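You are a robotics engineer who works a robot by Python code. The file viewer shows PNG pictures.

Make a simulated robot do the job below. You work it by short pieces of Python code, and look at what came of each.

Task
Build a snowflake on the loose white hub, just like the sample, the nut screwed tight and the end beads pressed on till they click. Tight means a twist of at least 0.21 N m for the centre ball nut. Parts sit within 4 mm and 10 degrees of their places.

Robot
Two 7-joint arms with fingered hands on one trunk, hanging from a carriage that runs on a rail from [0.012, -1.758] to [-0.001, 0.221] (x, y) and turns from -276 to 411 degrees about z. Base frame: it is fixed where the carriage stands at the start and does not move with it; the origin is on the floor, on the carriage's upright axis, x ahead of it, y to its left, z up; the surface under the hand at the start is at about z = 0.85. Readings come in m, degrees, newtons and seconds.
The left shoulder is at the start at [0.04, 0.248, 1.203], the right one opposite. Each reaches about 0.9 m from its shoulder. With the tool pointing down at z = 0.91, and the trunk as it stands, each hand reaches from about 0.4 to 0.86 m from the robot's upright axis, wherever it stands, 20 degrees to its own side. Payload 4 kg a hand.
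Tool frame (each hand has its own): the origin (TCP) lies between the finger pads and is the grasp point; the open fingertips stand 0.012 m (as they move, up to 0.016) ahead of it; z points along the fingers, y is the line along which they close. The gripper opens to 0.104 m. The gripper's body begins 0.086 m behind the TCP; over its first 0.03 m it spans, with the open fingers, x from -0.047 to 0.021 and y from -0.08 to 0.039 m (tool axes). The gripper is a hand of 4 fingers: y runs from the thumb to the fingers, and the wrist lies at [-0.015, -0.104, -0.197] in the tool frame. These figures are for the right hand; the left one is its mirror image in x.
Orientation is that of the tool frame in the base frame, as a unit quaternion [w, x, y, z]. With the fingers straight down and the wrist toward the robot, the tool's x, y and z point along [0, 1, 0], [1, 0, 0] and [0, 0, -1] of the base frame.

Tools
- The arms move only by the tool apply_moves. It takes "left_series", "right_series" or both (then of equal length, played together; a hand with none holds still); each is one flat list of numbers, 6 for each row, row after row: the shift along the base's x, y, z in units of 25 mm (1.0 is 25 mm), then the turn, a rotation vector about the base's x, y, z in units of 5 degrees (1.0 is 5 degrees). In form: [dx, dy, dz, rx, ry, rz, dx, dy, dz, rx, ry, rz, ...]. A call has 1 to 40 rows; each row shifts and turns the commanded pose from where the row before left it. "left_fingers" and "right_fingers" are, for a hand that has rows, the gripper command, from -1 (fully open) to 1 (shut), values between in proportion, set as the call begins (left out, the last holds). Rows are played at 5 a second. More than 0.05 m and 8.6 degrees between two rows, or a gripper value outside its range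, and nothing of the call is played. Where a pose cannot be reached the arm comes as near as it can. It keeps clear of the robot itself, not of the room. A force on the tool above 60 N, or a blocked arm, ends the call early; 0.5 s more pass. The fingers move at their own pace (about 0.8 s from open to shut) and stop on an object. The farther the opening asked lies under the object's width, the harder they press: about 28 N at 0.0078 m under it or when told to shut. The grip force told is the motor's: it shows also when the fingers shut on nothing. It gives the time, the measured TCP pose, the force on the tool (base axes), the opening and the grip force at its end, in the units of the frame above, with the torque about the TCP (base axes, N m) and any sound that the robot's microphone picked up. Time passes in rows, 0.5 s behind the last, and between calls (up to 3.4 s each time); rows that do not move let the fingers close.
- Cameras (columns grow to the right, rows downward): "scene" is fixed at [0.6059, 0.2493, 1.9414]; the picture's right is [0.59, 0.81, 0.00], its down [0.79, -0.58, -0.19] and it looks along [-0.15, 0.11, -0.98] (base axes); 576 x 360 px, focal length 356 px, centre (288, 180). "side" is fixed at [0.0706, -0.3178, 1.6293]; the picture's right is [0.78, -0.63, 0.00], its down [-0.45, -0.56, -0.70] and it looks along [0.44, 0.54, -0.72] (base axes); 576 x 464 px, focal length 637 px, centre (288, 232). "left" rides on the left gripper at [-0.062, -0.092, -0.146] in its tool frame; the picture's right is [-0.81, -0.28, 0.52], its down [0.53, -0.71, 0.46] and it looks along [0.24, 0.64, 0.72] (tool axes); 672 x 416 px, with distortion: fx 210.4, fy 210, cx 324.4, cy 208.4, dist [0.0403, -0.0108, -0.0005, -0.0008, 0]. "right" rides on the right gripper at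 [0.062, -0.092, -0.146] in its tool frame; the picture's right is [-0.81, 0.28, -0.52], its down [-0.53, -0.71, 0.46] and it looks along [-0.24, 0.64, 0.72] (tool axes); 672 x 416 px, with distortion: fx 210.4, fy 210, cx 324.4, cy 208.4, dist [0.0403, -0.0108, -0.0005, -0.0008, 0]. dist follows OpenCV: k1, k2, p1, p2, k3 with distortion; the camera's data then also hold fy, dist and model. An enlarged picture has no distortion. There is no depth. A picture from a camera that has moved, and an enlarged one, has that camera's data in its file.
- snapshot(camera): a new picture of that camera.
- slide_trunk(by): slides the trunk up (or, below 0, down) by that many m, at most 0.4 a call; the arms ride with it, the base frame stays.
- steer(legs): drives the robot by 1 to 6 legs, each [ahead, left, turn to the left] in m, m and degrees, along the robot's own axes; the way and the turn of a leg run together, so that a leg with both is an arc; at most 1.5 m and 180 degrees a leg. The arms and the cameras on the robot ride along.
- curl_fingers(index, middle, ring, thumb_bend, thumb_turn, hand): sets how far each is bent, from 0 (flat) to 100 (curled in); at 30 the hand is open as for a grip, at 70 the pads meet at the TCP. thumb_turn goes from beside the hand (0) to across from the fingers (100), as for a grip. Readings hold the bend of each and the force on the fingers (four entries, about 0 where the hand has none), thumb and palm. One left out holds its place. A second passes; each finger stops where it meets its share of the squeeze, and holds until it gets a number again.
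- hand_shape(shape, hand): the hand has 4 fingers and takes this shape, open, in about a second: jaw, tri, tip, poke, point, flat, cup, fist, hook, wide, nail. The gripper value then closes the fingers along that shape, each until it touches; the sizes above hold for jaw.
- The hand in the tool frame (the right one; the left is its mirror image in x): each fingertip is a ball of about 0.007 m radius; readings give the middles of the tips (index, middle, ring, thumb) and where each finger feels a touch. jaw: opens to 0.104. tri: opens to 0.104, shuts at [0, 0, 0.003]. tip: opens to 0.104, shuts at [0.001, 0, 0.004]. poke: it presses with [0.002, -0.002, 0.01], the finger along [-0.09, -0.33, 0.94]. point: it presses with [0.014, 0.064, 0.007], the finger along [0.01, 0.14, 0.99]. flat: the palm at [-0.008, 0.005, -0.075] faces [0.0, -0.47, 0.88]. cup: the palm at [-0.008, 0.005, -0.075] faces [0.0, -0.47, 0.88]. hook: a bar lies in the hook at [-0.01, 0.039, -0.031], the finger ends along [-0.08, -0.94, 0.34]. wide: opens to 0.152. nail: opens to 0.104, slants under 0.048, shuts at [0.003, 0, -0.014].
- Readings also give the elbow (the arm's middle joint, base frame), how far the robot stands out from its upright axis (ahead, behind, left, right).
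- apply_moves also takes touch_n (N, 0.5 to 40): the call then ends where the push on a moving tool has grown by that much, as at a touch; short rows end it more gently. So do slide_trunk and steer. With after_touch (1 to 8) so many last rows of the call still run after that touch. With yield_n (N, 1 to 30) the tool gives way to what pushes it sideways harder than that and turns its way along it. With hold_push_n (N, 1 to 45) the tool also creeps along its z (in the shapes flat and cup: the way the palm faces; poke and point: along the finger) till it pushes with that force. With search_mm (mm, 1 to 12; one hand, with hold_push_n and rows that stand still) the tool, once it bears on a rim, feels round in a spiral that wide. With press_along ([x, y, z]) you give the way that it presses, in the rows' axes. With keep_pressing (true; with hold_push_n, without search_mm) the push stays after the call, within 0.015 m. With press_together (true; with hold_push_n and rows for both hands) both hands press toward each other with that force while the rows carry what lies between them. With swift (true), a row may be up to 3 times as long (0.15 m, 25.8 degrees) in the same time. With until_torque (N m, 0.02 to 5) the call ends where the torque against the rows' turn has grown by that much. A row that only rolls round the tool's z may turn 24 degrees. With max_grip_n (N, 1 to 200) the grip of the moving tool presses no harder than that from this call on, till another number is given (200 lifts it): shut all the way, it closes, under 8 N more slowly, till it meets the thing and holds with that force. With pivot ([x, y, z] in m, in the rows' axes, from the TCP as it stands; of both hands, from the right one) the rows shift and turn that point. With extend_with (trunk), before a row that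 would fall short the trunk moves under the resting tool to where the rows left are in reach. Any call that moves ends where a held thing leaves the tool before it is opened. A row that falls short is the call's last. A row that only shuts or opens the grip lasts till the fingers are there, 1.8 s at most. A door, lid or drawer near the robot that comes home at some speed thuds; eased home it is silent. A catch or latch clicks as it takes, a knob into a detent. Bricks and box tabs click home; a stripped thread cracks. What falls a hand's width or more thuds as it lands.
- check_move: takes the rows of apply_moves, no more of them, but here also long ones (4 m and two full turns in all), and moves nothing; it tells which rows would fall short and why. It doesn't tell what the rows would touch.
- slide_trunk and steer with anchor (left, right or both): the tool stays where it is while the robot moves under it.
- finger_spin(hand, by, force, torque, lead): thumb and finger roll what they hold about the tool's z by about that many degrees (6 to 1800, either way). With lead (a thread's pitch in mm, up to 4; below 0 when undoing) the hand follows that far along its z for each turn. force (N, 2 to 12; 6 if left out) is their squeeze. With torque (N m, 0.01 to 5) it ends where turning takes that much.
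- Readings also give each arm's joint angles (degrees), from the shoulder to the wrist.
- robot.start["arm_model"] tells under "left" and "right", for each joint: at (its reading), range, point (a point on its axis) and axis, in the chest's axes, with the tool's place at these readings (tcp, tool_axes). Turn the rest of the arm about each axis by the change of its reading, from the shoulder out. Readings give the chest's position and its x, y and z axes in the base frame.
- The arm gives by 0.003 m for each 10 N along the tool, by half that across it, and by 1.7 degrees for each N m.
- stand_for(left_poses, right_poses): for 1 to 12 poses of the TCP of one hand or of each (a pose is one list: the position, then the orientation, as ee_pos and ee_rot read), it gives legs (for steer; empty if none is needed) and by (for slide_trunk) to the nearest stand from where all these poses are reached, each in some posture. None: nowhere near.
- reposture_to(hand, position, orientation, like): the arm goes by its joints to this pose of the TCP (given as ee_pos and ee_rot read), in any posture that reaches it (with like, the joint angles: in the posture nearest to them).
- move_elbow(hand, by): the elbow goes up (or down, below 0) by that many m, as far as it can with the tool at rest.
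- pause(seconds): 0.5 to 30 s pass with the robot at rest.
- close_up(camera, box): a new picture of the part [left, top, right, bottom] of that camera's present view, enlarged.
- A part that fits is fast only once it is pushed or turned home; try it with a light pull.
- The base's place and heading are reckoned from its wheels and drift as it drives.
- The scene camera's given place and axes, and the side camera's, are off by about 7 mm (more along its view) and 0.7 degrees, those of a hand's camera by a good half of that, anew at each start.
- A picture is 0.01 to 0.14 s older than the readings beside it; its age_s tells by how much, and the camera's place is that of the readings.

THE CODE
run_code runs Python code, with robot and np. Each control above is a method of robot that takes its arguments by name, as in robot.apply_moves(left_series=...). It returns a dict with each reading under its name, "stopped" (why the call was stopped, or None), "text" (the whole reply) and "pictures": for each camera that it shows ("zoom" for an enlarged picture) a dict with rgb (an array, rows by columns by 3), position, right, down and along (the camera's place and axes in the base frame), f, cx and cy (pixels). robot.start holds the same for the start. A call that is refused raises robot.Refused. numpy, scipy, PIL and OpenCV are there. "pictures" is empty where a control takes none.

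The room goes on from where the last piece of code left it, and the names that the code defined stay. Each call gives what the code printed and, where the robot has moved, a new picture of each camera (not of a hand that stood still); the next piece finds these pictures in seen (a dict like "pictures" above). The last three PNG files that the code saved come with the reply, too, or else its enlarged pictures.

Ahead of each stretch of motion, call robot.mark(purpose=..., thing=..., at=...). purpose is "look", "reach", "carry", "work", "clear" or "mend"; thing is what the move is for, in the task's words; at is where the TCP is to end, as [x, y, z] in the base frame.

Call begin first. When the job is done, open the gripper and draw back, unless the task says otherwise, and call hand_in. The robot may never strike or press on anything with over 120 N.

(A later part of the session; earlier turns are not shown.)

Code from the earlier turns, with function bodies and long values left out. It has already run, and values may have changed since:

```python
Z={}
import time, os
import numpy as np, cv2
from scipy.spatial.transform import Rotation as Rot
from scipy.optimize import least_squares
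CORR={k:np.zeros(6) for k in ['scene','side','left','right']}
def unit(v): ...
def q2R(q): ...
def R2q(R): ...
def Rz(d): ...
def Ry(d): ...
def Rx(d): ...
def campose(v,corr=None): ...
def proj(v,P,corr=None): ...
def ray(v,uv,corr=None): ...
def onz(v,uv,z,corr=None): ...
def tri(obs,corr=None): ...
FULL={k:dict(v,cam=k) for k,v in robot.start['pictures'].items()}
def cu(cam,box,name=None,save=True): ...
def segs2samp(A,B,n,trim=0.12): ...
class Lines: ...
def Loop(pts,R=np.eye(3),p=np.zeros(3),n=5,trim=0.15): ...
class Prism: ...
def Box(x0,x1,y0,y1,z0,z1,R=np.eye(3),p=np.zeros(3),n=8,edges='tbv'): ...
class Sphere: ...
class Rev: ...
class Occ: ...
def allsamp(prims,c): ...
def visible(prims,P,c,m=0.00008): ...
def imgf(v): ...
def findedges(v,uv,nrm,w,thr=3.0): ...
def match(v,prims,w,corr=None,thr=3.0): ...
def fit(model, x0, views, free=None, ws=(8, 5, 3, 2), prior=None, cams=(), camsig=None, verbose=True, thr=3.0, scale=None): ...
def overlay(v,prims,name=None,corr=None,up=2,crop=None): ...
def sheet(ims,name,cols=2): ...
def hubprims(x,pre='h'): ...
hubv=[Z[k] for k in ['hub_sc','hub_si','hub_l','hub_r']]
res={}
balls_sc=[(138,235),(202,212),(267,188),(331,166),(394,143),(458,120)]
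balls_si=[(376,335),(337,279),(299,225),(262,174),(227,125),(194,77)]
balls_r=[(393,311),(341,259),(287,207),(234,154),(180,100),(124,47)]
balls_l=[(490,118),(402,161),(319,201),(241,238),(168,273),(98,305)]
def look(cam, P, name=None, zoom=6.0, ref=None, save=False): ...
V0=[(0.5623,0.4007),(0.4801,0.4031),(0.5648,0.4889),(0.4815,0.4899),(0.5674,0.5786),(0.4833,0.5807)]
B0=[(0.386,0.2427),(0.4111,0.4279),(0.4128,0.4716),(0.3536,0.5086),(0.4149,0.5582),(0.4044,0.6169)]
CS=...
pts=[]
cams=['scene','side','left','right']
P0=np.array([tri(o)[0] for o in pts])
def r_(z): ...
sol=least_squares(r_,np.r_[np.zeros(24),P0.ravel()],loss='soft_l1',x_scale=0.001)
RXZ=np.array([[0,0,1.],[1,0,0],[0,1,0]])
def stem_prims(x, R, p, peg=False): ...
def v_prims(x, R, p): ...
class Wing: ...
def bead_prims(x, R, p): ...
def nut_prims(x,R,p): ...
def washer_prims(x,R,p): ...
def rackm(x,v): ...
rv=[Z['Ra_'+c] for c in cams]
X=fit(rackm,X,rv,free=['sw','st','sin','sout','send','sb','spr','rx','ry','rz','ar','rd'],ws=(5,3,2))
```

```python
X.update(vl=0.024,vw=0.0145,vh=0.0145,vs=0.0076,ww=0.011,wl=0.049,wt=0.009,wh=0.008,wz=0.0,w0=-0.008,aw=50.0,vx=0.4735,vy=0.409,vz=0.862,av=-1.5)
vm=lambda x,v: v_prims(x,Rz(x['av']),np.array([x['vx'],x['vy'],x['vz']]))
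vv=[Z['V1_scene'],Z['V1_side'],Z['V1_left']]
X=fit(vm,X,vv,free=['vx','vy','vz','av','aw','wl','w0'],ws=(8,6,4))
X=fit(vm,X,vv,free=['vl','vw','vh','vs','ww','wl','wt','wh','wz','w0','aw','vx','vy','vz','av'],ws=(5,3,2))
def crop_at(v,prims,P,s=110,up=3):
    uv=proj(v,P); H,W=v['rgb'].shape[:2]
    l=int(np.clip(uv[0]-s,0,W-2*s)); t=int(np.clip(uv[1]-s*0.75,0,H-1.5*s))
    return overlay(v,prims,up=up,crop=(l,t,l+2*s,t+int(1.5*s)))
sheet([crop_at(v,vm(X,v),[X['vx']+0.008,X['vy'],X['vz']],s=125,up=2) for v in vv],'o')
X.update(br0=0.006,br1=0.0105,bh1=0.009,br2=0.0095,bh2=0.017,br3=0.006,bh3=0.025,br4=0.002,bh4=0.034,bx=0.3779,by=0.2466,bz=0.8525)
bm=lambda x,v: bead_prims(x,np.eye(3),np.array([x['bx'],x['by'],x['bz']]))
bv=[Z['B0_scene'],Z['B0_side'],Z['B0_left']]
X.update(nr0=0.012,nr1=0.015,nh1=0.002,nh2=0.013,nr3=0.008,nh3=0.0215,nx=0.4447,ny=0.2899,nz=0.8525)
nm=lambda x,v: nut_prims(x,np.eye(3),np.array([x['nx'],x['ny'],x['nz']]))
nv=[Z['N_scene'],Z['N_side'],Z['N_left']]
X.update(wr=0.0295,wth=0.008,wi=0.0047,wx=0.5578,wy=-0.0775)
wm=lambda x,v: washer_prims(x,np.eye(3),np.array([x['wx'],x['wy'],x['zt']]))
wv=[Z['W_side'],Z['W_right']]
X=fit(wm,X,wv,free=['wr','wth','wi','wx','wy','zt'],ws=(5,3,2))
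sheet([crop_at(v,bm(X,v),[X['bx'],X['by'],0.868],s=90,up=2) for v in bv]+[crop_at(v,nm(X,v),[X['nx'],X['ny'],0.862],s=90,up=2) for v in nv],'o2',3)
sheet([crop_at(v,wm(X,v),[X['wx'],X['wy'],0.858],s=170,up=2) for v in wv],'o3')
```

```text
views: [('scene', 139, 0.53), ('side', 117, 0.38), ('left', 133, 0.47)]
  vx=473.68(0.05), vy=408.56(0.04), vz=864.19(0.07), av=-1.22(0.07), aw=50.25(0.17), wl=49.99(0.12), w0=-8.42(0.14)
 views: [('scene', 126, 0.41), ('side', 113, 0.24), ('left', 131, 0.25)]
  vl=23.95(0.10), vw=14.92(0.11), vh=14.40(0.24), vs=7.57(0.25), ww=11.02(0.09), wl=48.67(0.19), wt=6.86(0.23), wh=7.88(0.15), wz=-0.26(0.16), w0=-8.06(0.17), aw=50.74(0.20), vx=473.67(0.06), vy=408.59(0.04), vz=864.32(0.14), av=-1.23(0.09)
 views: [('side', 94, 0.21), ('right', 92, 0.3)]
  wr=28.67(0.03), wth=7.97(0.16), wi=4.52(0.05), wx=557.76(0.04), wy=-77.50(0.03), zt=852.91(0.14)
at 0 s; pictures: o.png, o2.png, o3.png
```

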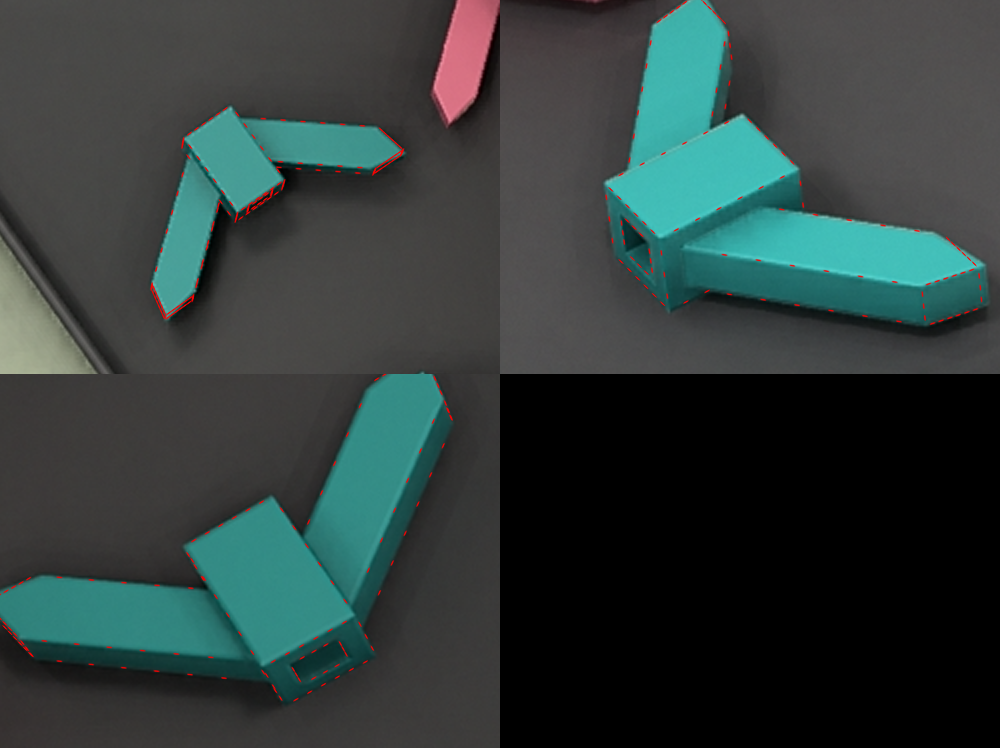

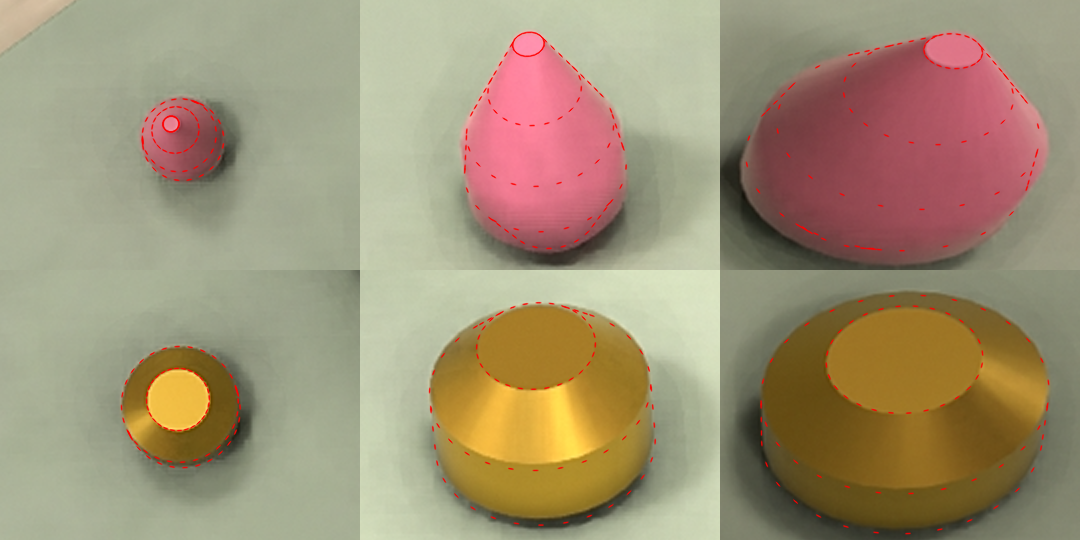

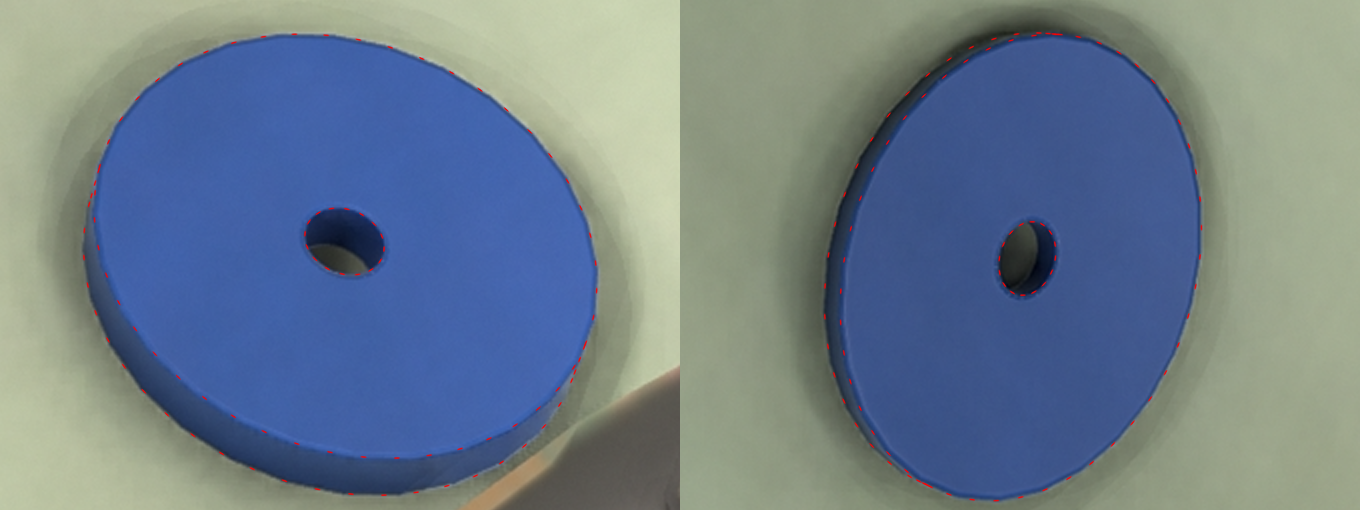

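```python
class RevSil(Rev):
    # only the outer outline, plus the named rings
    def __init__(s,*a,keep=(),**k):
        super().__init__(*a,**k); s.keep=keep
    def samples(s,c):
        P,T=super().samples(c)
        d=P-c; d/=np.linalg.norm(d,axis=1,keepdims=True)
        Xs=P[:,None]+d[:,None]*np.array([-0.008,-0.004,-0.002,-0.001,0.001,0.002,0.004,0.008])[None,:,None]
        inn=s.inside(Xs,0.00004).any(1)
        for j,i in enumerate(s.circles):
            if i in s.keep: inn[j*s.n:(j+1)*s.n]=False
        return P,T*(~inn)[:,None]
def bead_prims(x,R,p):
    prof=[(x['br0'],0),(x['br1'],x['bh1']),(x['br2'],x['bh2']),(x['br3'],x['bh3']),(x['br4'],x['bh4'])]
    return [RevSil(prof,R,p,circles=(0,1,2,3,4),n=28,ns=5,keep=(4,))]
X.update(br0=0.007,br1=0.0105,bh1=0.006,br2=0.0108,bh2=0.015,br3=0.0065,bh3=0.0245,br4=0.002,bh4=0.034)
X=fit(bm,X,bv,free=['br0','br1','bh1','br2','bh2','br3','br4','bh4','bx','by'],ws=(4,3,2),prior={'br0':(0.007,0.001),'bh1':(0.006,0.002)})
X=fit(nm,X,nv,free=['nr1','nh1','nh2','nr3','nh3','nx','ny'],ws=(5,3,2))
sheet([crop_at(v,bm(X,v),[X['bx'],X['by'],0.868],s=90,up=2) for v in bv]+[crop_at(v,nm(X,v),[X['nx'],X['ny'],0.862],s=90,up=2) for v in nv],'o2',3)
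VP=[];BP=[]
for i,p in enumerate(V0):
    x=dict(X,vx=p[0]-0.0064,vy=p[1]+0.0055+(p[1]-0.403)*0.0)
    vs=[Z['V%d_%s'%(i,c)] for c in ['scene','side','left']]
    x=fit(vm,x,vs[:2],free=['vx','vy','av'],ws=(8,5,3),verbose=False)
    x=fit(vm,x,vs if i<4 else vs[:2],free=['vx','vy','vz','av'],ws=(3,2)); VP.append([x['vx'],x['vy'],x['vz'],x['av']])
for i,p in enumerate(B0):
    x=dict(X,bx=p[0]-0.0068,by=p[1]+0.0055,bz=0.8525 if i in (0,3) else 0.857)
    vs=[Z['B%d_%s'%(i,c)] for c in ['scene','side','left']]
    vs=vs if i<4 else vs[:2]
    x=fit(bm,x,vs[:2],free=['bx','by'],ws=(10,6,4),verbose=False)
    x=fit(bm,x,vs,free=['bx','by','bz'],ws=(4,3,2)); BP.append([x['bx'],x['by'],x['bz']])
sheet([crop_at(Z['B%d_side'%i],bead_prims(X,np.eye(3),np.array(BP[i])),np.array(BP[i])+[0,0,0.015],s=90,up=2) for i in range(6)],'o3',3)
```

```text
views: [('scene', 68, 0.29), ('side', 92, 0.14), ('left', 84, 0.19)]
  br0=6.67(0.11), br1=10.38(0.06), bh1=5.27(0.18), br2=10.37(0.06), bh2=15.41(0.22), br3=6.19(0.07), br4=1.98(0.03), bh4=34.24(0.07), bx=377.85(0.03), by=246.54(0.03)
 views: [('scene', 74, 0.2), ('side', 70, 0.12), ('left', 69, 0.09)]
  nr1=14.83(0.03), nh1=0.67(0.19), nh2=14.07(0.09), nr3=7.93(0.04), nh3=21.16(0.09), nx=444.74(0.04), ny=289.94(0.03)
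 views: [('scene', 125, 0.48), ('side', 112, 0.3), ('left', 132, 0.3)]
  vx=558.23(0.05), vy=406.73(0.05), vz=864.26(0.07), av=-1.22(0.10)
 views: [('scene', 126, 0.45), ('side', 112, 0.25), ('left', 126, 0.24)]
  vx=473.67(0.04), vy=408.61(0.04), vz=864.31(0.07), av=-1.22(0.09)
 views: [('scene', 141, 0.49), ('side', 112, 0.33), ('left', 123, 0.23)]
  vx=560.20(0.05), vy=496.21(0.06), vz=864.25(0.08), av=-1.12(0.10)
 views: [('scene', 137, 0.42), ('side', 114, 0.32), ('left', 120, 0.26)]
  vx=475.67(0.04), vy=498.15(0.05), vz=864.24(0.08), av=-1.10(0.09)
 views: [('scene', 140, 0.36), ('side', 114, 0.41)]
  vx=562.19(0.05), vy=585.54(0.10), vz=864.21(0.10), av=-0.90(0.14)
 views: [('scene', 132, 0.49), ('side', 112, 0.23)]
  vx=477.61(0.05), vy=587.46(0.11), vz=864.25(0.10), av=-0.90(0.14)
 views: [('scene', 68, 0.3), ('side', 92, 0.14), ('left', 84, 0.19)]
  bx=377.85(0.03), by=246.54(0.03), bz=852.50(0.05)
 views: [('scene', 66, 0.13), ('side', 90, 0.22), ('left', 68, 0.27)]
  bx=404.67(0.04), by=434.07(0.04), bz=856.26(0.08)
 views: [('scene', 67, 0.35), ('side', 87, 0.26), ('left', 68, 0.23)]
  bx=405.69(0.04), by=477.97(0.05), bz=856.17(0.09)
 views: [('scene', 60, 0.41), ('side', 83, 0.12), ('left', 61, 0.27)]
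  bx=344.67(0.04), by=516.59(0.06), bz=851.95(0.10)
 views: [('scene', 56, 0.3), ('side', 89, 0.2)]
  bx=407.53(0.06), by=565.40(0.13), bz=856.18(0.13)
 views: [('scene', 60, 0.2), ('side', 84, 0.22)]
  bx=397.92(0.05), by=624.43(0.12), bz=856.11(0.13)
at 0 s; pictures: o2.png, o3.png
```

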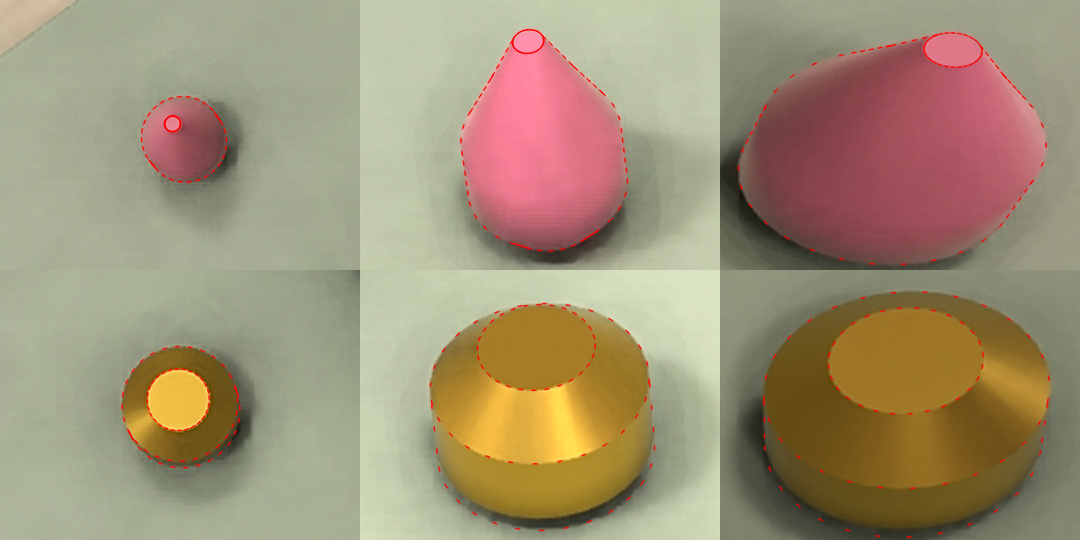

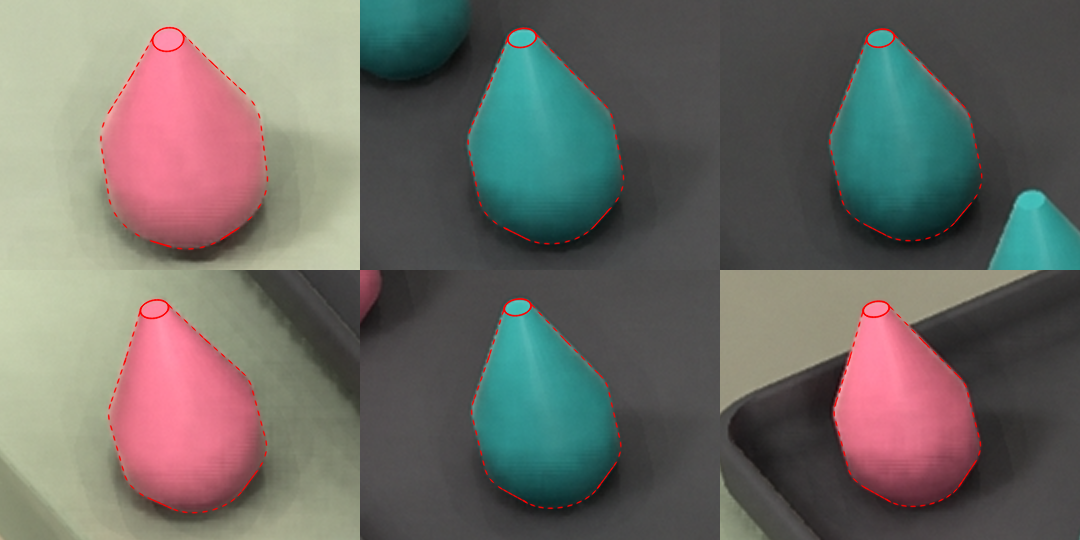

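```python
X['nh1']=0.0033; X['nr0']=0.011
X.update(dball=0.0532,dv=0.0757,db=0.0885,nzz=0.015,st=0.007,sw=0.007)
def flake(x,R,p,stems=range(6),vs=range(6),beads=range(6),washer=True,nut=True,hub=True):
    # origin: centre of the hub's top
    pr=[]
    if hub:
        rc=x['hap']/np.cos(np.pi/6)
        poly=[(rc*np.cos(np.radians(30+60*i)),rc*np.sin(np.radians(30+60*i))) for i in range(6)]
        pr.append(Prism(poly,-x['hh'],0,R,p,n=10,edges='t'))
        s=x['hs']/2; r=x['hr']
        for i in range(6):
            if i not in stems: pr.append(Loop([(r-s,-s,0),(r+s,-s,0),(r+s,s,0),(r-s,s,0)],R@Rz(60*i),p,n=3,trim=0.25))
        if not nut: pr.append(Occ(Rev([(0.0042,0),(0.0042,0.028)],R,p)))
    zc=x['st']/2+x.get('sz',0)
    for i in range(6):
        Ri=R@Rz(60*i)
        if i in stems: pr+=stem_prims(x,Ri,p+Ri@[x['dball'],0,zc])
        if i in vs: pr+=v_prims(x,Ri,p+Ri@[x['dv'],0,zc])
        if i in beads: pr+=bead_prims(x,Ri@RXZ,p+Ri@[x['db'],0,zc])
    if washer: pr+=washer_prims(x,R,p+R@[0,0,x['st']+x.get('wzz',0)])
    if nut: pr+=nut_prims(x,R,p+R@[0,0,x['nzz']])
    return pr
Pb=np.array([[0.6996,0.1569,1.0186],[0.6878,0.0752,0.9777],[0.7126,0.052,1.0181]])
nrm=unit(np.cross(Pb[1]-Pb[0],Pb[2]-Pb[0])); nrm*=np.sign(nrm[2]); print(nrm)
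c=(Pb[0]+Pb[2])/2 if np.linalg.norm(Pb[0]-Pb[2])>0.104 else None
print(np.linalg.norm(Pb[0]-Pb[2]),np.linalg.norm(Pb[0]-Pb[1]),np.linalg.norm(Pb[1]-Pb[2]))
for k in ['s1','s2','a3','a5','a7']: print(k,Z[k]['f'])
up=tri([(Z['s2'],(278,130)),(Z['s1'],(346,165))])[0]; dn=tri([(Z['s2'],(286,318)),(Z['s1'],(364,299))])[0]
ul=tri([(Z['s2'],(205,185)),(Z['s1'],(278,202))])[0]; lr=tri([(Z['s2'],(360,268)),(Z['s1'],(426,268))])[0]
print(up,dn,ul,lr,np.linalg.norm(up-dn),np.linalg.norm(ul-lr))
ex=unit(up-dn); ez=unit(np.cross(ex,ul-lr)); ez*=np.sign(ez[2]); Rs=np.stack([ex,np.cross(ez,ex),ez],1); cs=(up+dn+ul+lr)/4-ez*0.0035
print(Rs,cs)
X.update(cx=cs[0],cy=cs[1],cz=cs[2],a1=0.,a2=0.,a3=0.)
def sm(x,v): return flake(x,Rs@Rot.from_rotvec(np.radians([x['a1'],x['a2'],x['a3']])).as_matrix(),np.array([x['cx'],x['cy'],x['cz']]))
look('scene',cs,'s_sc')
sv=[Z['s1'],Z['s2'],Z['a3'],Z['a5']]
t0=time.time()
XS=fit(sm,X,sv[:2],free=['cx','cy','cz','a1','a2','a3','dball','dv','db'],ws=(6,4))
XS=fit(sm,XS,sv,free=['cx','cy','cz','a1','a2','a3','dball','dv','db','nzz'],ws=(4,2.5))
print(time.time()-t0)
sheet([overlay(v,sm(XS,v),up=1) for v in sv],'o')
```

```text
[-0.8741 -0.1106  0.4731]
0.10570364232135052 0.09212458955132444 0.052777267833793766
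s1 488.6
s2 1643.1
a3 3286.2
a5 1094.8
a7 997.1
[0.7244 0.1329 1.06  ] [0.6878 0.0752 0.9777] [0.6996 0.1569 1.0186] [0.7126 0.0519 1.0182] 0.10694906077758348 0.10575259049032497
[[ 0.342  -0.3371 -0.8772]
 [ 0.5396  0.8347 -0.1104]
 [ 0.7693 -0.4356  0.4673]] [0.7092 0.1046 1.017 ]
 views: [('right', 1468, 0.3), ('side', 1273, 0.33)]
  cx=709.02(0.04), cy=104.19(0.02), cz=1017.04(0.05), a1=-0.20(0.04), a2=0.41(0.04), a3=0.26(0.02), dball=53.06(0.07), dv=75.39(0.03), db=88.21(0.05)
 views: [('right', 1464, 0.29), ('side', 1242, 0.32), ('side', 690, 0.44), ('right', 911, 0.36)]
  cx=709.13(0.02), cy=104.24(0.01), cz=1016.95(0.03), a1=-0.19(0.02), a2=0.42(0.03), a3=0.27(0.01), dball=53.11(0.04), dv=75.35(0.02), db=88.25(0.04), nzz=15.19(0.08)
16.142799377441406
at 0 s; pictures: o.png
```

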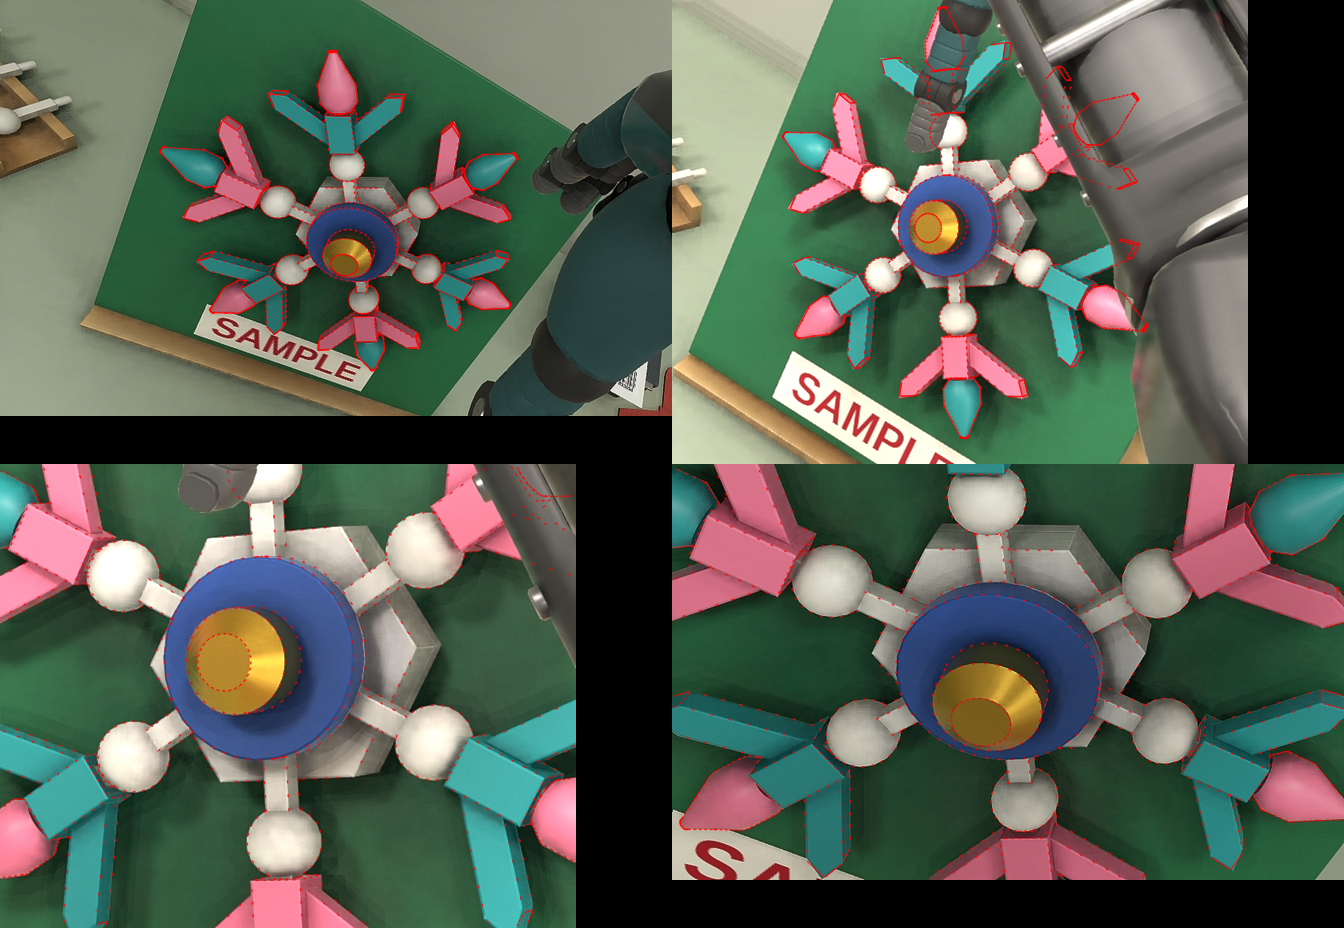

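```python
X.update({k:XS[k] for k in ['cx','cy','cz','a1','a2','a3','dball','dv','db','nzz']})
for i in range(6): X.update({'v%dx'%i:VP[i][0],'v%dy'%i:VP[i][1]})
X['av']=-1.2; X['vz']=0.86425
JV=[]
for v in hubv: JV.append(dict(v,obj='hub'))
for c in cams: JV.append(dict(Z['Ra_'+c],obj='rack',wt=0.6)); JV.append(dict(Z['Rb_'+c],obj='rack',wt=0.6))
for i in (0,1,3):
    for c in ['scene','side','left']: JV.append(dict(Z['V%d_%s'%(i,c)],obj='v%d'%i))
for c in ['scene','side']: JV.append(dict(Z['V4_%s'%c],obj='v4'))
for v in wv: JV.append(dict(v,obj='w'))
for v in nv: JV.append(dict(v,obj='n'))
for v in bv: JV.append(dict(v,obj='b'))
def jm(x,v):
    o=v['obj']
    if o=='hub': return hubprims(x)
    if o=='rack':
        pr=[]
        for i in range(6):
            pr+=stem_prims(x,Rz(x['ar']),np.array([x['rx'],x['ry'],x['rz']])+Rz(x['ar'])@[0,x['rd']*i,0])[:2]
        return pr
    if o[0]=='v': return v_prims(x,Rz(x['av']),np.array([x[o+'x'],x[o+'y'],x['vz']]))
    if o=='w': return wm(x,v)
    if o=='n': return nut_prims(x,np.eye(3),np.array([x['nx'],x['ny'],x['zt']]))
    if o=='b': return bead_prims(x,np.eye(3),np.array([x['bx'],x['by'],x['zt']]))
t0=time.time()
fr=['hx','hy','ah','zt','hh','hap','hs','hr','rx','ry','rz','ar','rd','sw','st','av','vz','wx','wy','nx','ny','bx','by','bh4','nh3']+['v%d%s'%(i,a) for i in (0,1,3,4) for a in 'xy']
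XJ,cc=fit(jm,X,JV,free=fr,ws=(2.5,),cams=cams,camsig=CS)
print(cc,time.time()-t0)
```

```text
views: [('scene', 148, 0.1), ('side', 155, 0.2), ('left', 154, 0.18), ('right', 152, 0.14), ('scene', 608, 0.19), ('scene', 573, 0.17), ('side', 582, 0.36), ('side', 515, 0.37), ('left', 615, 0.28), ('left', 625, 0.19), ('right', 347, 0.32), ('right', 275, 0.39), ('scene', 125, 0.33), ('side', 113, 0.28), ('left', 135, 0.3), ('scene', 134, 0.32), ('side', 113, 0.22), ('left', 126, 0.22), ('scene', 139, 0.27), ('side', 116, 0.41), ('left', 124, 0.19), ('scene', 142, 0.24), ('side', 116, 0.33), ('side', 94, 0.23), ('right', 92, 0.31), ('scene', 76, 0.16), ('side', 72, 0.17), ('left', 70, 0.09), ('scene', 68, 0.15), ('side', 92, 0.12), ('left', 83, 0.15)]
  hx=502.21(2.16), hy=179.27(1.98), ah=5.33(0.17), zt=852.73(2.31), hh=17.84(0.06), hap=35.32(0.02), hs=7.50(0.04), hr=22.87(0.03), rx=717.17(2.23), ry=372.02(2.15), rz=875.67(2.31), ar=-17.23(0.17), rd=39.79(0.02), sw=7.04(0.05), st=6.72(0.06), av=-1.19(0.17), vz=864.57(2.31), wx=557.90(2.29), wy=-77.61(2.01), nx=445.25(2.18), ny=289.89(1.96), bx=378.37(2.17), by=246.66(1.96), bh4=34.20(0.09), nh3=21.16(0.09), v0x=558.81(2.25), v0y=406.42(2.01), v1x=474.29(2.26), v1y=408.40(1.97), v3x=476.38(2.34), v3y=497.89(1.97), v4x=562.98(2.45), v4y=585.31(2.02)
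{'scene': array([ 0.0029, -0.0002, -0.0139,  0.0082, -0.0026,  0.0036]), 'side': array([ 0.0026,  0.0001,  0.0035,  0.0041, -0.0106,  0.0028]), 'left': array([ 0.0011, -0.0009,  0.0015,  0.0041,  0.0022,  0.0021]), 'right': array([-0.0014,  0.0009, -0.0026, -0.0004,  0.0026, -0.006 ])} 30.26359534263611
at 0 s; pictures: none, as the robot has not moved
```

```python
X=XJ
for k in cams: CORR[k]=cc[k]
lib3=r'''
AM=robot.start['arm_model']
def axrot(a,th):
    K=np.array([[0,-a[2],a[1]],[a[2],0,-a[0]],[-a[1],a[0],0]]); return np.eye(3)+np.sin(th)*K+(1-np.cos(th))*K@K
ARM={h:dict(at=np.array(AM[h]['at']),rng=np.array(AM[h]['range']),pt=np.array(AM[h]['point']),ax=np.array([unit(a) for a in AM[h]['axis']]),tcp=np.array(AM[h]['tcp']),Rt=np.array(AM[h]['tool_axes']).T) for h in ('left','right')}
def fk(h,q,chest):
    A=ARM[h]; cp,cR=chest; R=cR.copy(); p=cp.copy(); pts=[];axs=[]
    for i in range(7):
        w=p+R@A['pt'][i]; pts.append(w); axs.append(R@A['ax'][i])
        R=R@axrot(A['ax'][i],np.radians(q[i]-A['at'][i])); p=w-R@A['pt'][i]
    return p+R@A['tcp'],R@A['Rt'],np.array(pts),np.array(axs)
def ik(h,P,Rt,chest,q0,it=80,center=0.02):
    A=ARM[h]; q=np.array(q0,float); lo,hi=A['rng'].T; mid=(lo+hi)/2; hw=(hi-lo)/2
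    for k in range(it):
        p,R,pts,axs=fk(h,q,chest)
        e=np.r_[P-p,0.2*Rot.from_matrix(Rt@R.T).as_rotvec()]
        J=np.vstack([np.cross(axs,p-pts).T,0.2*axs.T])
        Ji=J.T@np.linalg.inv(J@J.T+1e-4*np.eye(6)); u=(q-mid)/hw
        dq=Ji@e+(np.eye(7)-Ji@J)@(-center*4*u**5*(k<it-10))
        m=np.abs(dq).max(); dq*=min(1,0.3/(m+1e-9))
        q=np.clip(q+np.degrees(dq),lo,hi)
        if m<2e-4: break
    p,R,pts,axs=fk(h,q,chest)
    err=np.linalg.norm(P-p)+0.2*Rot.from_matrix(Rt@R.T).magnitude()
    return q,err,float(np.min(np.minimum(q-lo,hi-q))),pts
RD=np.array([[0,1.,0],[1,0,0],[0,0,-1]])
def tool(yaw,lean=0,pitch=0):
    # yaw: azimuth of tool y; lean: about tool y (+: tool z swings toward tool +x); pitch about tool x
    return Rz(yaw)@RD@Ry(lean)@Rx(pitch)
def chest_at(y,hd,z): return np.array([0.,y,z]),Rz(hd)
'''
open('lib3.py','w').write(lib3); exec(lib3)
rng=np.random.default_rng(0)
def best(h,P,Rt,chest,seeds):
    out=[ik(h,np.array(P),Rt,chest,s) for s in seeds]
    out=[o for o in out if o[1]<0.002]
    return max(out,key=lambda o:o[2]) if out else None
seedsL=[ARM['left']['at'],[30,30,30,80,60,-70,0],[40,60,60,60,40,-60,60],[40,60,60,60,40,-60,-60],[50,20,0,60,90,-60,0]]
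balls=[np.array([X['rx'],X['ry'],X['rz']])+Rz(X['ar'])@[0,X['rd']*i,0] for i in range(6)]
hubc=np.array([X['hx'],X['hy'],X['zt']+X['hh']])
for hd in (0,-20,-35,-50):
  for zc in (1.1,1.2):
    ch=chest_at(0.2,hd,zc); print('heading',hd,'z',zc)
    for nm_,yaw,leans in (('B',-107.2,(0,20,35)),('B30',-77,(0,20,35)),('A',72.8,(0,-20,-35))):
        print('  ',nm_,[[ (lambda o:int(o[2]) if o else None)(best('left',balls[i],tool(yaw,l),ch,seedsL[:3])) for i in (0,2,3,5)] for l in leans])
```

```text
heading 0 z 1.1
   B [[None, None, None, None], [26, None, None, None], [41, 35, 26, None]]
   B30 [[27, None, None, None], [39, 37, 36, None], [47, 47, 46, 44]]
   A [[9, 16, 21, None], [15, 21, 24, 30], [22, 27, 30, 35]]
heading 0 z 1.2
   B [[None, None, None, None], [24, None, None, None], [46, 30, None, None]]
   B30 [[8, None, None, None], [47, 44, 32, None], [53, 54, 54, 33]]
   A [[16, 20, None, None], [20, 28, 32, 41], [30, 36, 39, 43]]
heading -20 z 1.1
   B [[14, 8, None, None], [33, 27, 24, None], [46, 40, 36, 27]]
   B30 [[28, 24, 22, None], [39, 37, 36, 39], [42, 46, 56, 56]]
   A [[8, 9, 10, 13], [15, 18, 20, 24], [22, 27, 30, 35]]
heading -20 z 1.2
   B [[22, None, None, None], [39, 33, 29, None], [51, 43, 39, 30]]
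   B30 [[39, 35, 32, None], [56, 54, 51, 45], [47, 56, 61, 61]]
   A [[13, 16, 18, 23], [22, 27, 30, 35], [26, 32, 35, 42]]
heading -35 z 1.1
   B [[21, 14, 10, None], [37, 30, 27, 19], [41, 35, 32, 27]]
   B30 [[41, 35, 32, 22], [42, 41, 39, 36], [31, 41, 46, 43]]
   A [[19, 26, 30, 15], [17, 18, 18, 20], [23, 27, 28, 32]]
heading -35 z 1.2
   B [[27, 20, 15, None], [41, 34, 31, 23], [47, 40, 37, 30]]
   B30 [[45, 38, 35, 26], [46, 49, 47, 43], [37, 46, 49, 51]]
   A [[15, 16, 16, 21], [23, 27, 28, 32], [28, 34, 37, 43]]
heading -50 z 1.1
   B [[14, 9, 7, None], [22, 17, 15, 10], [28, 23, 21, 16]]
   B30 [[23, 19, 17, 13], [30, 27, 26, 23], [26, 35, 34, 31]]
   A [[21, 16, 9, 6], [19, 17, 16, 18], [17, 22, 26, 31]]
heading -50 z 1.2
   B [[22, 18, 15, None], [29, 24, 22, 18], [35, 30, 27, 22]]
   B30 [[31, 27, 25, 22], [38, 35, 34, 31], [31, 42, 40, 40]]
   A [[17, 15, 14, 17], [24, 26, 28, 32], [23, 28, 32, 39]]
at 0 s; pictures: none, as the robot has not moved
```

```python
def sweep(h,P,ch,q0,y0,lean,pitch=0,lo=-220,hi=200):
    out={}
    for rg in (np.arange(y0,hi,20),np.arange(y0,lo,-20)):
        q=q0
        for yaw in rg:
            Pp=P(yaw) if callable(P) else P
            q2,e,m,pts=ik(h,Pp,tool(yaw,lean,pitch),ch,q)
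            if e>0.002: break
            q=q2; out[int(yaw)]=(int(m),np.round(q).astype(int),pts)
    return dict(sorted(out.items()))
for hd,zc in ((-20,1.2),(-30,1.2),(-30,1.3)):
    ch=chest_at(0.2,hd,zc)
    for lean in (0,20):
        Pf=lambda yaw: hubc+Rz(yaw+90)@[0.053,0,0.0035]
        q0=best('left',Pf(-44.6),tool(-44.6,lean),ch,seedsL)[0]
        s=sweep('left',Pf,ch,q0,-44.6,lean)
        print(hd,zc,lean,{k:v[0] for k,v in s.items()})
        if lean==20 and zc==1.2 and hd==-30:
            for k,v in s.items(): print('   ',k,v[1],'elbow',v[2][3],'wrist',v[2][5])
print(robot.stand_for(left_poses=[list(balls[i])+R2q(tool(-107.2,20)) for i in (0,3,5)]+[list(hubc+Rz(a)@[0.053,0,0.0035])+R2q(tool(a-90,20)) for a in (-54.6,5.4,65.4,125.4)]))
```

```text
-20 1.2 0 {-204: 12, -184: 15, -164: 21, -144: 27, -124: 34, -104: 41, -84: 42, -64: 32, -44: 24, -24: 18, -4: 15, 15: 4, 35: 8, 55: 1}
-20 1.2 20 {-204: 14, -184: 21, -164: 29, -144: 38, -124: 44, -104: 36, -84: 29, -64: 23, -44: 20, -24: 19, -4: 15, 15: 9, 35: 1}
-30 1.2 0 {-204: 14, -184: 18, -164: 23, -144: 29, -124: 36, -104: 41, -84: 33, -64: 24, -44: 16, -24: 10, -4: 7, 15: 3, 35: 8, 55: 1}
-30 1.2 20 {-204: 17, -184: 23, -164: 31, -144: 40, -124: 35, -104: 27, -84: 20, -64: 15, -44: 12, -24: 11, -4: 14, 15: 9, 35: 2}
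    -204 [  66   45  -77   89  113  -98 -138] elbow [0.4631 0.4602 1.1034] wrist [0.5973 0.1361 1.0646]
    -184 [  56   48  -64   91  109  -91 -123] elbow [0.4472 0.4859 1.0786] wrist [0.6064 0.1712 1.0646]
    -164 [  45   51  -51   95  104  -84 -108] elbow [0.4259 0.5126 1.0551] wrist [0.6028 0.2073 1.0646]
    -144 [ 34  53 -39 102  96 -75 -91] elbow [0.4015 0.539  1.0371] wrist [0.5871 0.24   1.0646]
    -124 [ 23  54 -29 109  85 -66 -72] elbow [0.3765 0.5637 1.0258] wrist [0.5612 0.2654 1.0646]
    -104 [ 13  54 -20 116  69 -62 -50] elbow [0.3501 0.5807 1.0126] wrist [0.5282 0.2804 1.0646]
    -84 [  4  48 -12 123  48 -66 -28] elbow [0.3157 0.577  0.9798] wrist [0.492  0.2832 1.0646]
    -64 [ -2  35  -7 129  27 -76 -14] elbow [0.2708 0.5422 0.9317] wrist [0.4571 0.2734 1.0646]
    -44 [ -4  19  -5 132   4 -87  -7] elbow [0.22   0.479  0.8911] wrist [0.4276 0.2523 1.0646]
    -24 [ -3  10  -8 132 -17 -95   4] elbow [0.1955 0.435  0.8787] wrist [0.4071 0.2224 1.0646]
    -4 [ -3  -3  -9 130 -39 -99  11] elbow [0.1596 0.3659 0.8754] wrist [0.3981 0.1872 1.0646]
    15 [   0  -12  -10  125  -55 -106   22] elbow [0.1484 0.3177 0.8836] wrist [0.4016 0.1511 1.0646]
    35 [   4  -19   -9  118  -67 -113   34] elbow [0.1489 0.275  0.8972] wrist [0.4173 0.1184 1.0645]
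-30 1.3 0 {-204: 18, -184: 22, -164: 27, -144: 32, -124: 39, -104: 46, -84: 42, -64: 33, -44: 26, -24: 20, -4: 18, 15: 18, 35: 17, 55: 9, 75: 0}
-30 1.3 20 {-204: 21, -184: 27, -164: 35, -144: 44, -124: 44, -104: 37, -84: 30, -64: 25, -44: 22, -24: 22, -4: 24, 15: 17, 35: 8, 55: 0}
{'stopped': None, 'text': 'legs: None\nby: None', 'legs': None, 'by': None, 'pictures': {}}
at 0 s; pictures: scene, side
```

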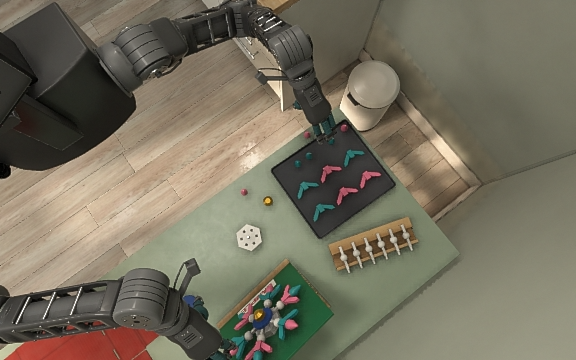

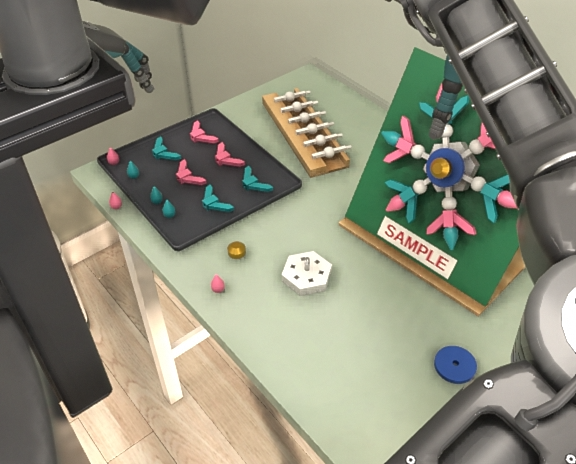

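```python
p=cu('scene',[200,0,480,175],'room1')
p=cu('left',[200,280,480,416],'room2')
p=cu('side',[0,0,330,266],'room3')
for z in (0,0.8,0.9): print(z,onz(FULL['scene'],np.array([(281,110),(282,72),(237,38),(358,55),(380,0),(483,192),(576,135)],float),z))
```

```text
0 [[-0.076   0.6949  0.    ]
 [-0.2676  0.8417  0.    ]
 [-0.6129  0.7536  0.    ]
 [-0.0858  1.2765 -0.    ]
 [-0.2998  1.6221  0.    ]
 [ 0.9808  1.3135  0.    ]
 [ 1.0504  1.9678  0.    ]]
0.8 [[ 0.2045  0.5129  0.8   ]
 [ 0.0913  0.5997  0.8   ]
 [-0.1127  0.5476  0.8   ]
 [ 0.1987  0.8565  0.8   ]
 [ 0.0723  1.0607  0.8   ]
 [ 0.8289  0.8784  0.8   ]
 [ 0.87    1.265   0.8   ]]
0.9 [[ 0.2396  0.4902  0.9   ]
 [ 0.1362  0.5694  0.9   ]
 [-0.0501  0.5218  0.9   ]
 [ 0.2343  0.804   0.9   ]
 [ 0.1188  0.9906  0.9   ]
 [ 0.8099  0.824   0.9   ]
 [ 0.8475  1.1771  0.9   ]]
at 0 s; pictures: room1.png, room2.png, room3.png
```

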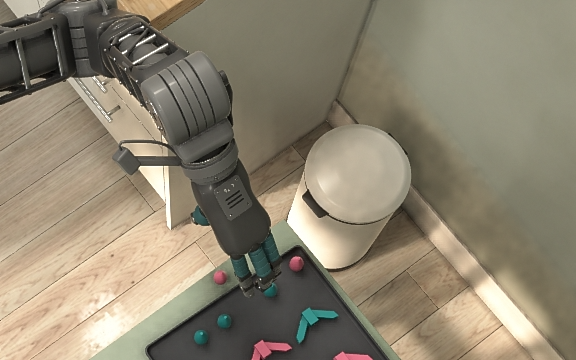

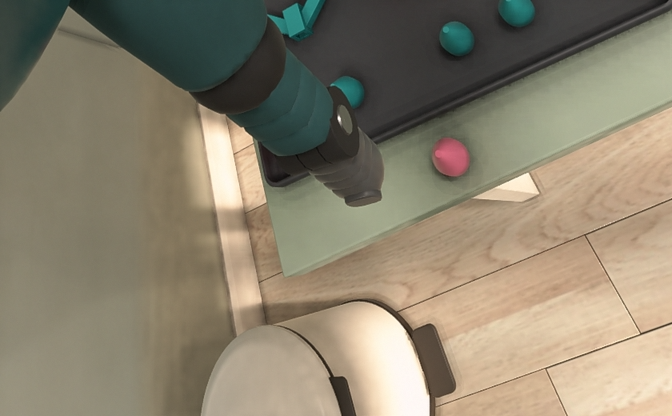

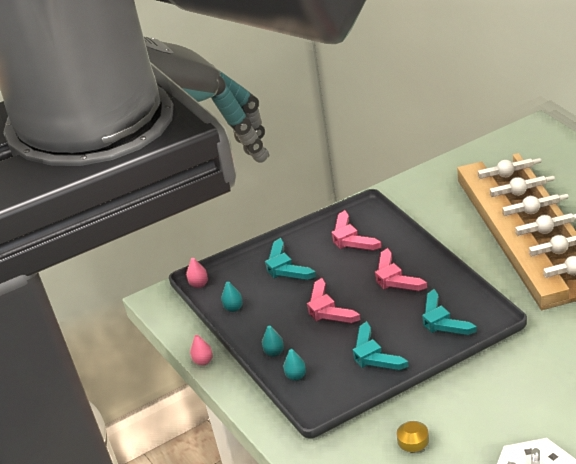

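```python
def m_(h,P,Rt,ch,seeds):
    o=best(h,P,Rt,ch,seeds); return None if o is None else (int(o[2]),round(float(o[3][3][2]),2))
seedsR=[np.array(s)*[1,1,1,1,1,1,1] for s in ([30,30,-30,80,-60,70,0],[0,40,-30,110,-60,70,0],[50,30,-70,80,-100,80,-80])]
print(ARM['right']['ax'],ARM['left']['ax'])
sl=[[-21.9,57.3,54.9,127.9,72.3,-93.7,9.7],[13,54,-20,116,69,-62,-50],[-3,10,-8,132,-17,-95,4]]
for y,hd,zc in ((0.2,-25,1.22),(0.2,-25,1.35),(0.1,0,1.3),(0.05,10,1.3)):
    ch=chest_at(y,hd,zc); print('stand',y,hd,zc)
    for yaw in (-90,-45,0,45):
        print('  bead pick yaw',yaw,[m_('left',np.array(b)+[0,0,0.012],tool(yaw,45),ch,sl) for b in BP])
    for yaw in (-142,-40,38):
        print('  V pick yaw',yaw,[m_('left',np.array(b[:3]),tool(yaw,0),ch,sl) for b in VP])
    print('  bead place',[(a,m_('left',hubc+Rz(a)@[0.1,0,0],tool(a-90,-45),ch,sl)) for a in (45,65,90,125)])
    print('  V place',[(a,m_('left',hubc+Rz(80)@[0.1,0,0],tool(a,0),ch,sl)) for a in (-90,-60,-30,0,30,50)])
    print('  R nut',[(a,m_('right',hubc+[0,0,0.025],tool(a,0),ch,seedsR)) for a in (0,30,60,90,120,150)])
```

```text
[[ 0.     -1.      0.    ]
 [ 0.291   0.     -0.9567]
 [ 0.9454 -0.1535  0.2875]
 [-0.3007 -0.0704  0.9511]
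 [ 0.4384  0.8755  0.2034]
 [-0.703   0.475  -0.5293]
 [ 0.6016  0.     -0.7988]] [[ 0.     -1.      0.    ]
 [ 0.928   0.     -0.3727]
 [ 0.2011 -0.8419  0.5008]
 [ 0.5792 -0.3101 -0.7539]
 [-0.747   0.1686 -0.6431]
 [-0.1353 -0.9856 -0.1012]
 [-0.6018  0.0006  0.7987]]
stand 0.2 -25 1.22
  bead pick yaw -90 [None, (1, 1.01), (5, 0.99), (6, 1.0), (17, 0.98), (25, 0.97)]
  bead pick yaw -45 [(2, 0.93), None, None, None, None, (5, 0.99)]
  bead pick yaw 0 [(11, 0.91), (1, 0.94), None, None, None, None]
  bead pick yaw 45 [None, (6, 0.91), (8, 0.9), (7, 0.92), (13, 0.9), (14, 0.9)]
  V pick yaw -142 [(21, 1.12), (30, 1.15), (18, 1.14), (20, 1.13), (15, 1.16), (11, 1.12)]
  V pick yaw -40 [(23, 0.96), (8, 0.95), (29, 0.97), (15, 0.96), (38, 0.99), (26, 0.97)]
  V pick yaw 38 [(18, 0.89), (4, 0.9), (18, 0.9), (4, 0.91), (22, 0.91), (9, 0.92)]
  bead place [(45, (49, 1.0)), (65, (33, 0.92)), (90, (13, 0.92)), (125, (0, 0.96))]
  V place [(-90, (30, 1.01)), (-60, (20, 0.96)), (-30, (13, 0.92)), (0, (12, 0.9)), (30, (14, 0.9)), (50, (9, 0.9))]
  R nut [(0, (19, 1.2)), (30, (25, 1.19)), (60, (13, 1.02)), (90, (19, 1.11)), (120, (4, 1.14)), (150, None)]
stand 0.2 -25 1.35
  bead pick yaw -90 [(16, 1.14), (14, 1.13), (18, 1.11), (12, 1.13), (23, 1.09), (22, 1.09)]
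  bead pick yaw -45 [(22, 1.07), (11, 1.14), (10, 1.14), (0, 1.19), (8, 1.15), (7, 1.16)]
  bead pick yaw 0 [(18, 1.03), (21, 1.07), (20, 1.09), (13, 1.13), (19, 1.11), (19, 1.11)]
  bead pick yaw 45 [(0, 1.05), (11, 1.03), (14, 1.03), (16, 1.05), (18, 1.03), (22, 1.04)]
  V pick yaw -142 [(27, 1.19), (35, 1.2), (24, 1.2), (33, 1.23), (20, 1.21), (29, 1.24)]
  V pick yaw -40 [(38, 1.07), (25, 1.08), (43, 1.08), (31, 1.08), (42, 1.09), (35, 1.08)]
  V pick yaw 38 [(32, 1.03), (21, 1.06), (33, 1.04), (21, 1.07), (37, 1.05), (25, 1.06)]
  bead place [(45, (51, 1.09)), (65, (51, 1.07)), (90, (33, 1.07)), (125, (21, 1.08))]
  V place [(-90, (44, 1.1)), (-60, (34, 1.07)), (-30, (28, 1.05)), (0, (27, 1.04)), (30, (28, 1.03)), (50, (20, 1.02))]
  R nut [(0, (18, 1.11)), (30, (21, 1.24)), (60, (20, 1.13)), (90, (12, 1.19)), (120, None), (150, None)]
stand 0.1 0 1.3
  bead pick yaw -90 [(16, 1.07), (28, 1.06), (33, 1.05), (32, 1.04), (36, 1.04), (30, 1.05)]
  bead pick yaw -45 [(16, 1.01), (15, 1.08), (18, 1.09), (15, 1.08), (25, 1.07), (29, 1.06)]
  bead pick yaw 0 [(23, 0.98), (22, 1.03), (22, 1.05), (15, 1.04), (24, 1.08), (27, 1.06)]
  bead pick yaw 45 [(3, 1.0), (15, 0.98), (18, 0.98), (20, 0.98), (24, 0.98), (28, 0.98)]
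  V pick yaw -142 [(13, 1.17), (19, 1.16), None, (15, 1.17), None, (11, 1.18)]
  V pick yaw -40 [(54, 1.08), (37, 1.03), (58, 1.1), (46, 1.11), (53, 1.11), (59, 1.13)]
  V pick yaw 38 [(33, 1.0), (29, 0.98), (40, 1.08), (32, 0.98), (48, 1.09), (38, 1.03)]
  bead place [(45, (38, 1.09)), (65, (54, 1.05)), (90, (42, 1.02)), (125, (21, 1.0))]
  V place [(-90, (42, 1.09)), (-60, (48, 1.07)), (-30, (38, 1.0)), (0, (35, 0.99)), (30, (28, 0.98)), (50, (21, 0.98))]
  R nut [(0, (26, 1.04)), (30, (40, 1.12)), (60, (22, 1.25)), (90, (33, 1.1)), (120, (30, 1.15)), (150, (15, 1.18))]
stand 0.05 10 1.3
  bead pick yaw -90 [(22, 1.07), (39, 1.06), (45, 1.24), (35, 1.05), (32, 1.05), (26, 1.07)]
  bead pick yaw -45 [(18, 1.01), (23, 1.08), (26, 1.09), (24, 1.13), (36, 1.12), (40, 1.19)]
  bead pick yaw 0 [(27, 0.97), (28, 0.99), (29, 1.0), (22, 1.07), (33, 1.03), (37, 1.04)]
  bead pick yaw 45 [(6, 1.0), (18, 0.98), (21, 0.98), (24, 0.97), (27, 0.99), (31, 0.99)]
  V pick yaw -142 [None, (14, 1.17), None, (10, 1.18), None, None]
  V pick yaw -40 [(56, 1.09), (50, 1.08), (53, 1.11), (55, 1.1), (36, 1.14), (49, 1.11)]
  V pick yaw 38 [(38, 1.06), (34, 0.99), (46, 1.08), (42, 1.07), (53, 1.09), (51, 1.09)]
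  bead place [(45, None), (65, (46, 1.06)), (90, (52, 1.03)), (125, (27, 1.0))]
  V place [(-90, (38, 1.11)), (-60, (52, 1.08)), (-30, (48, 1.04)), (0, (43, 1.01)), (30, (32, 1.0)), (50, (23, 1.0))]
  R nut [(0, (27, 1.25)), (30, (44, 1.11)), (60, (32, 1.24)), (90, (26, 1.08)), (120, (37, 1.14)), (150, (25, 1.17))]
at 0 s; pictures: none, as the robot has not moved
```

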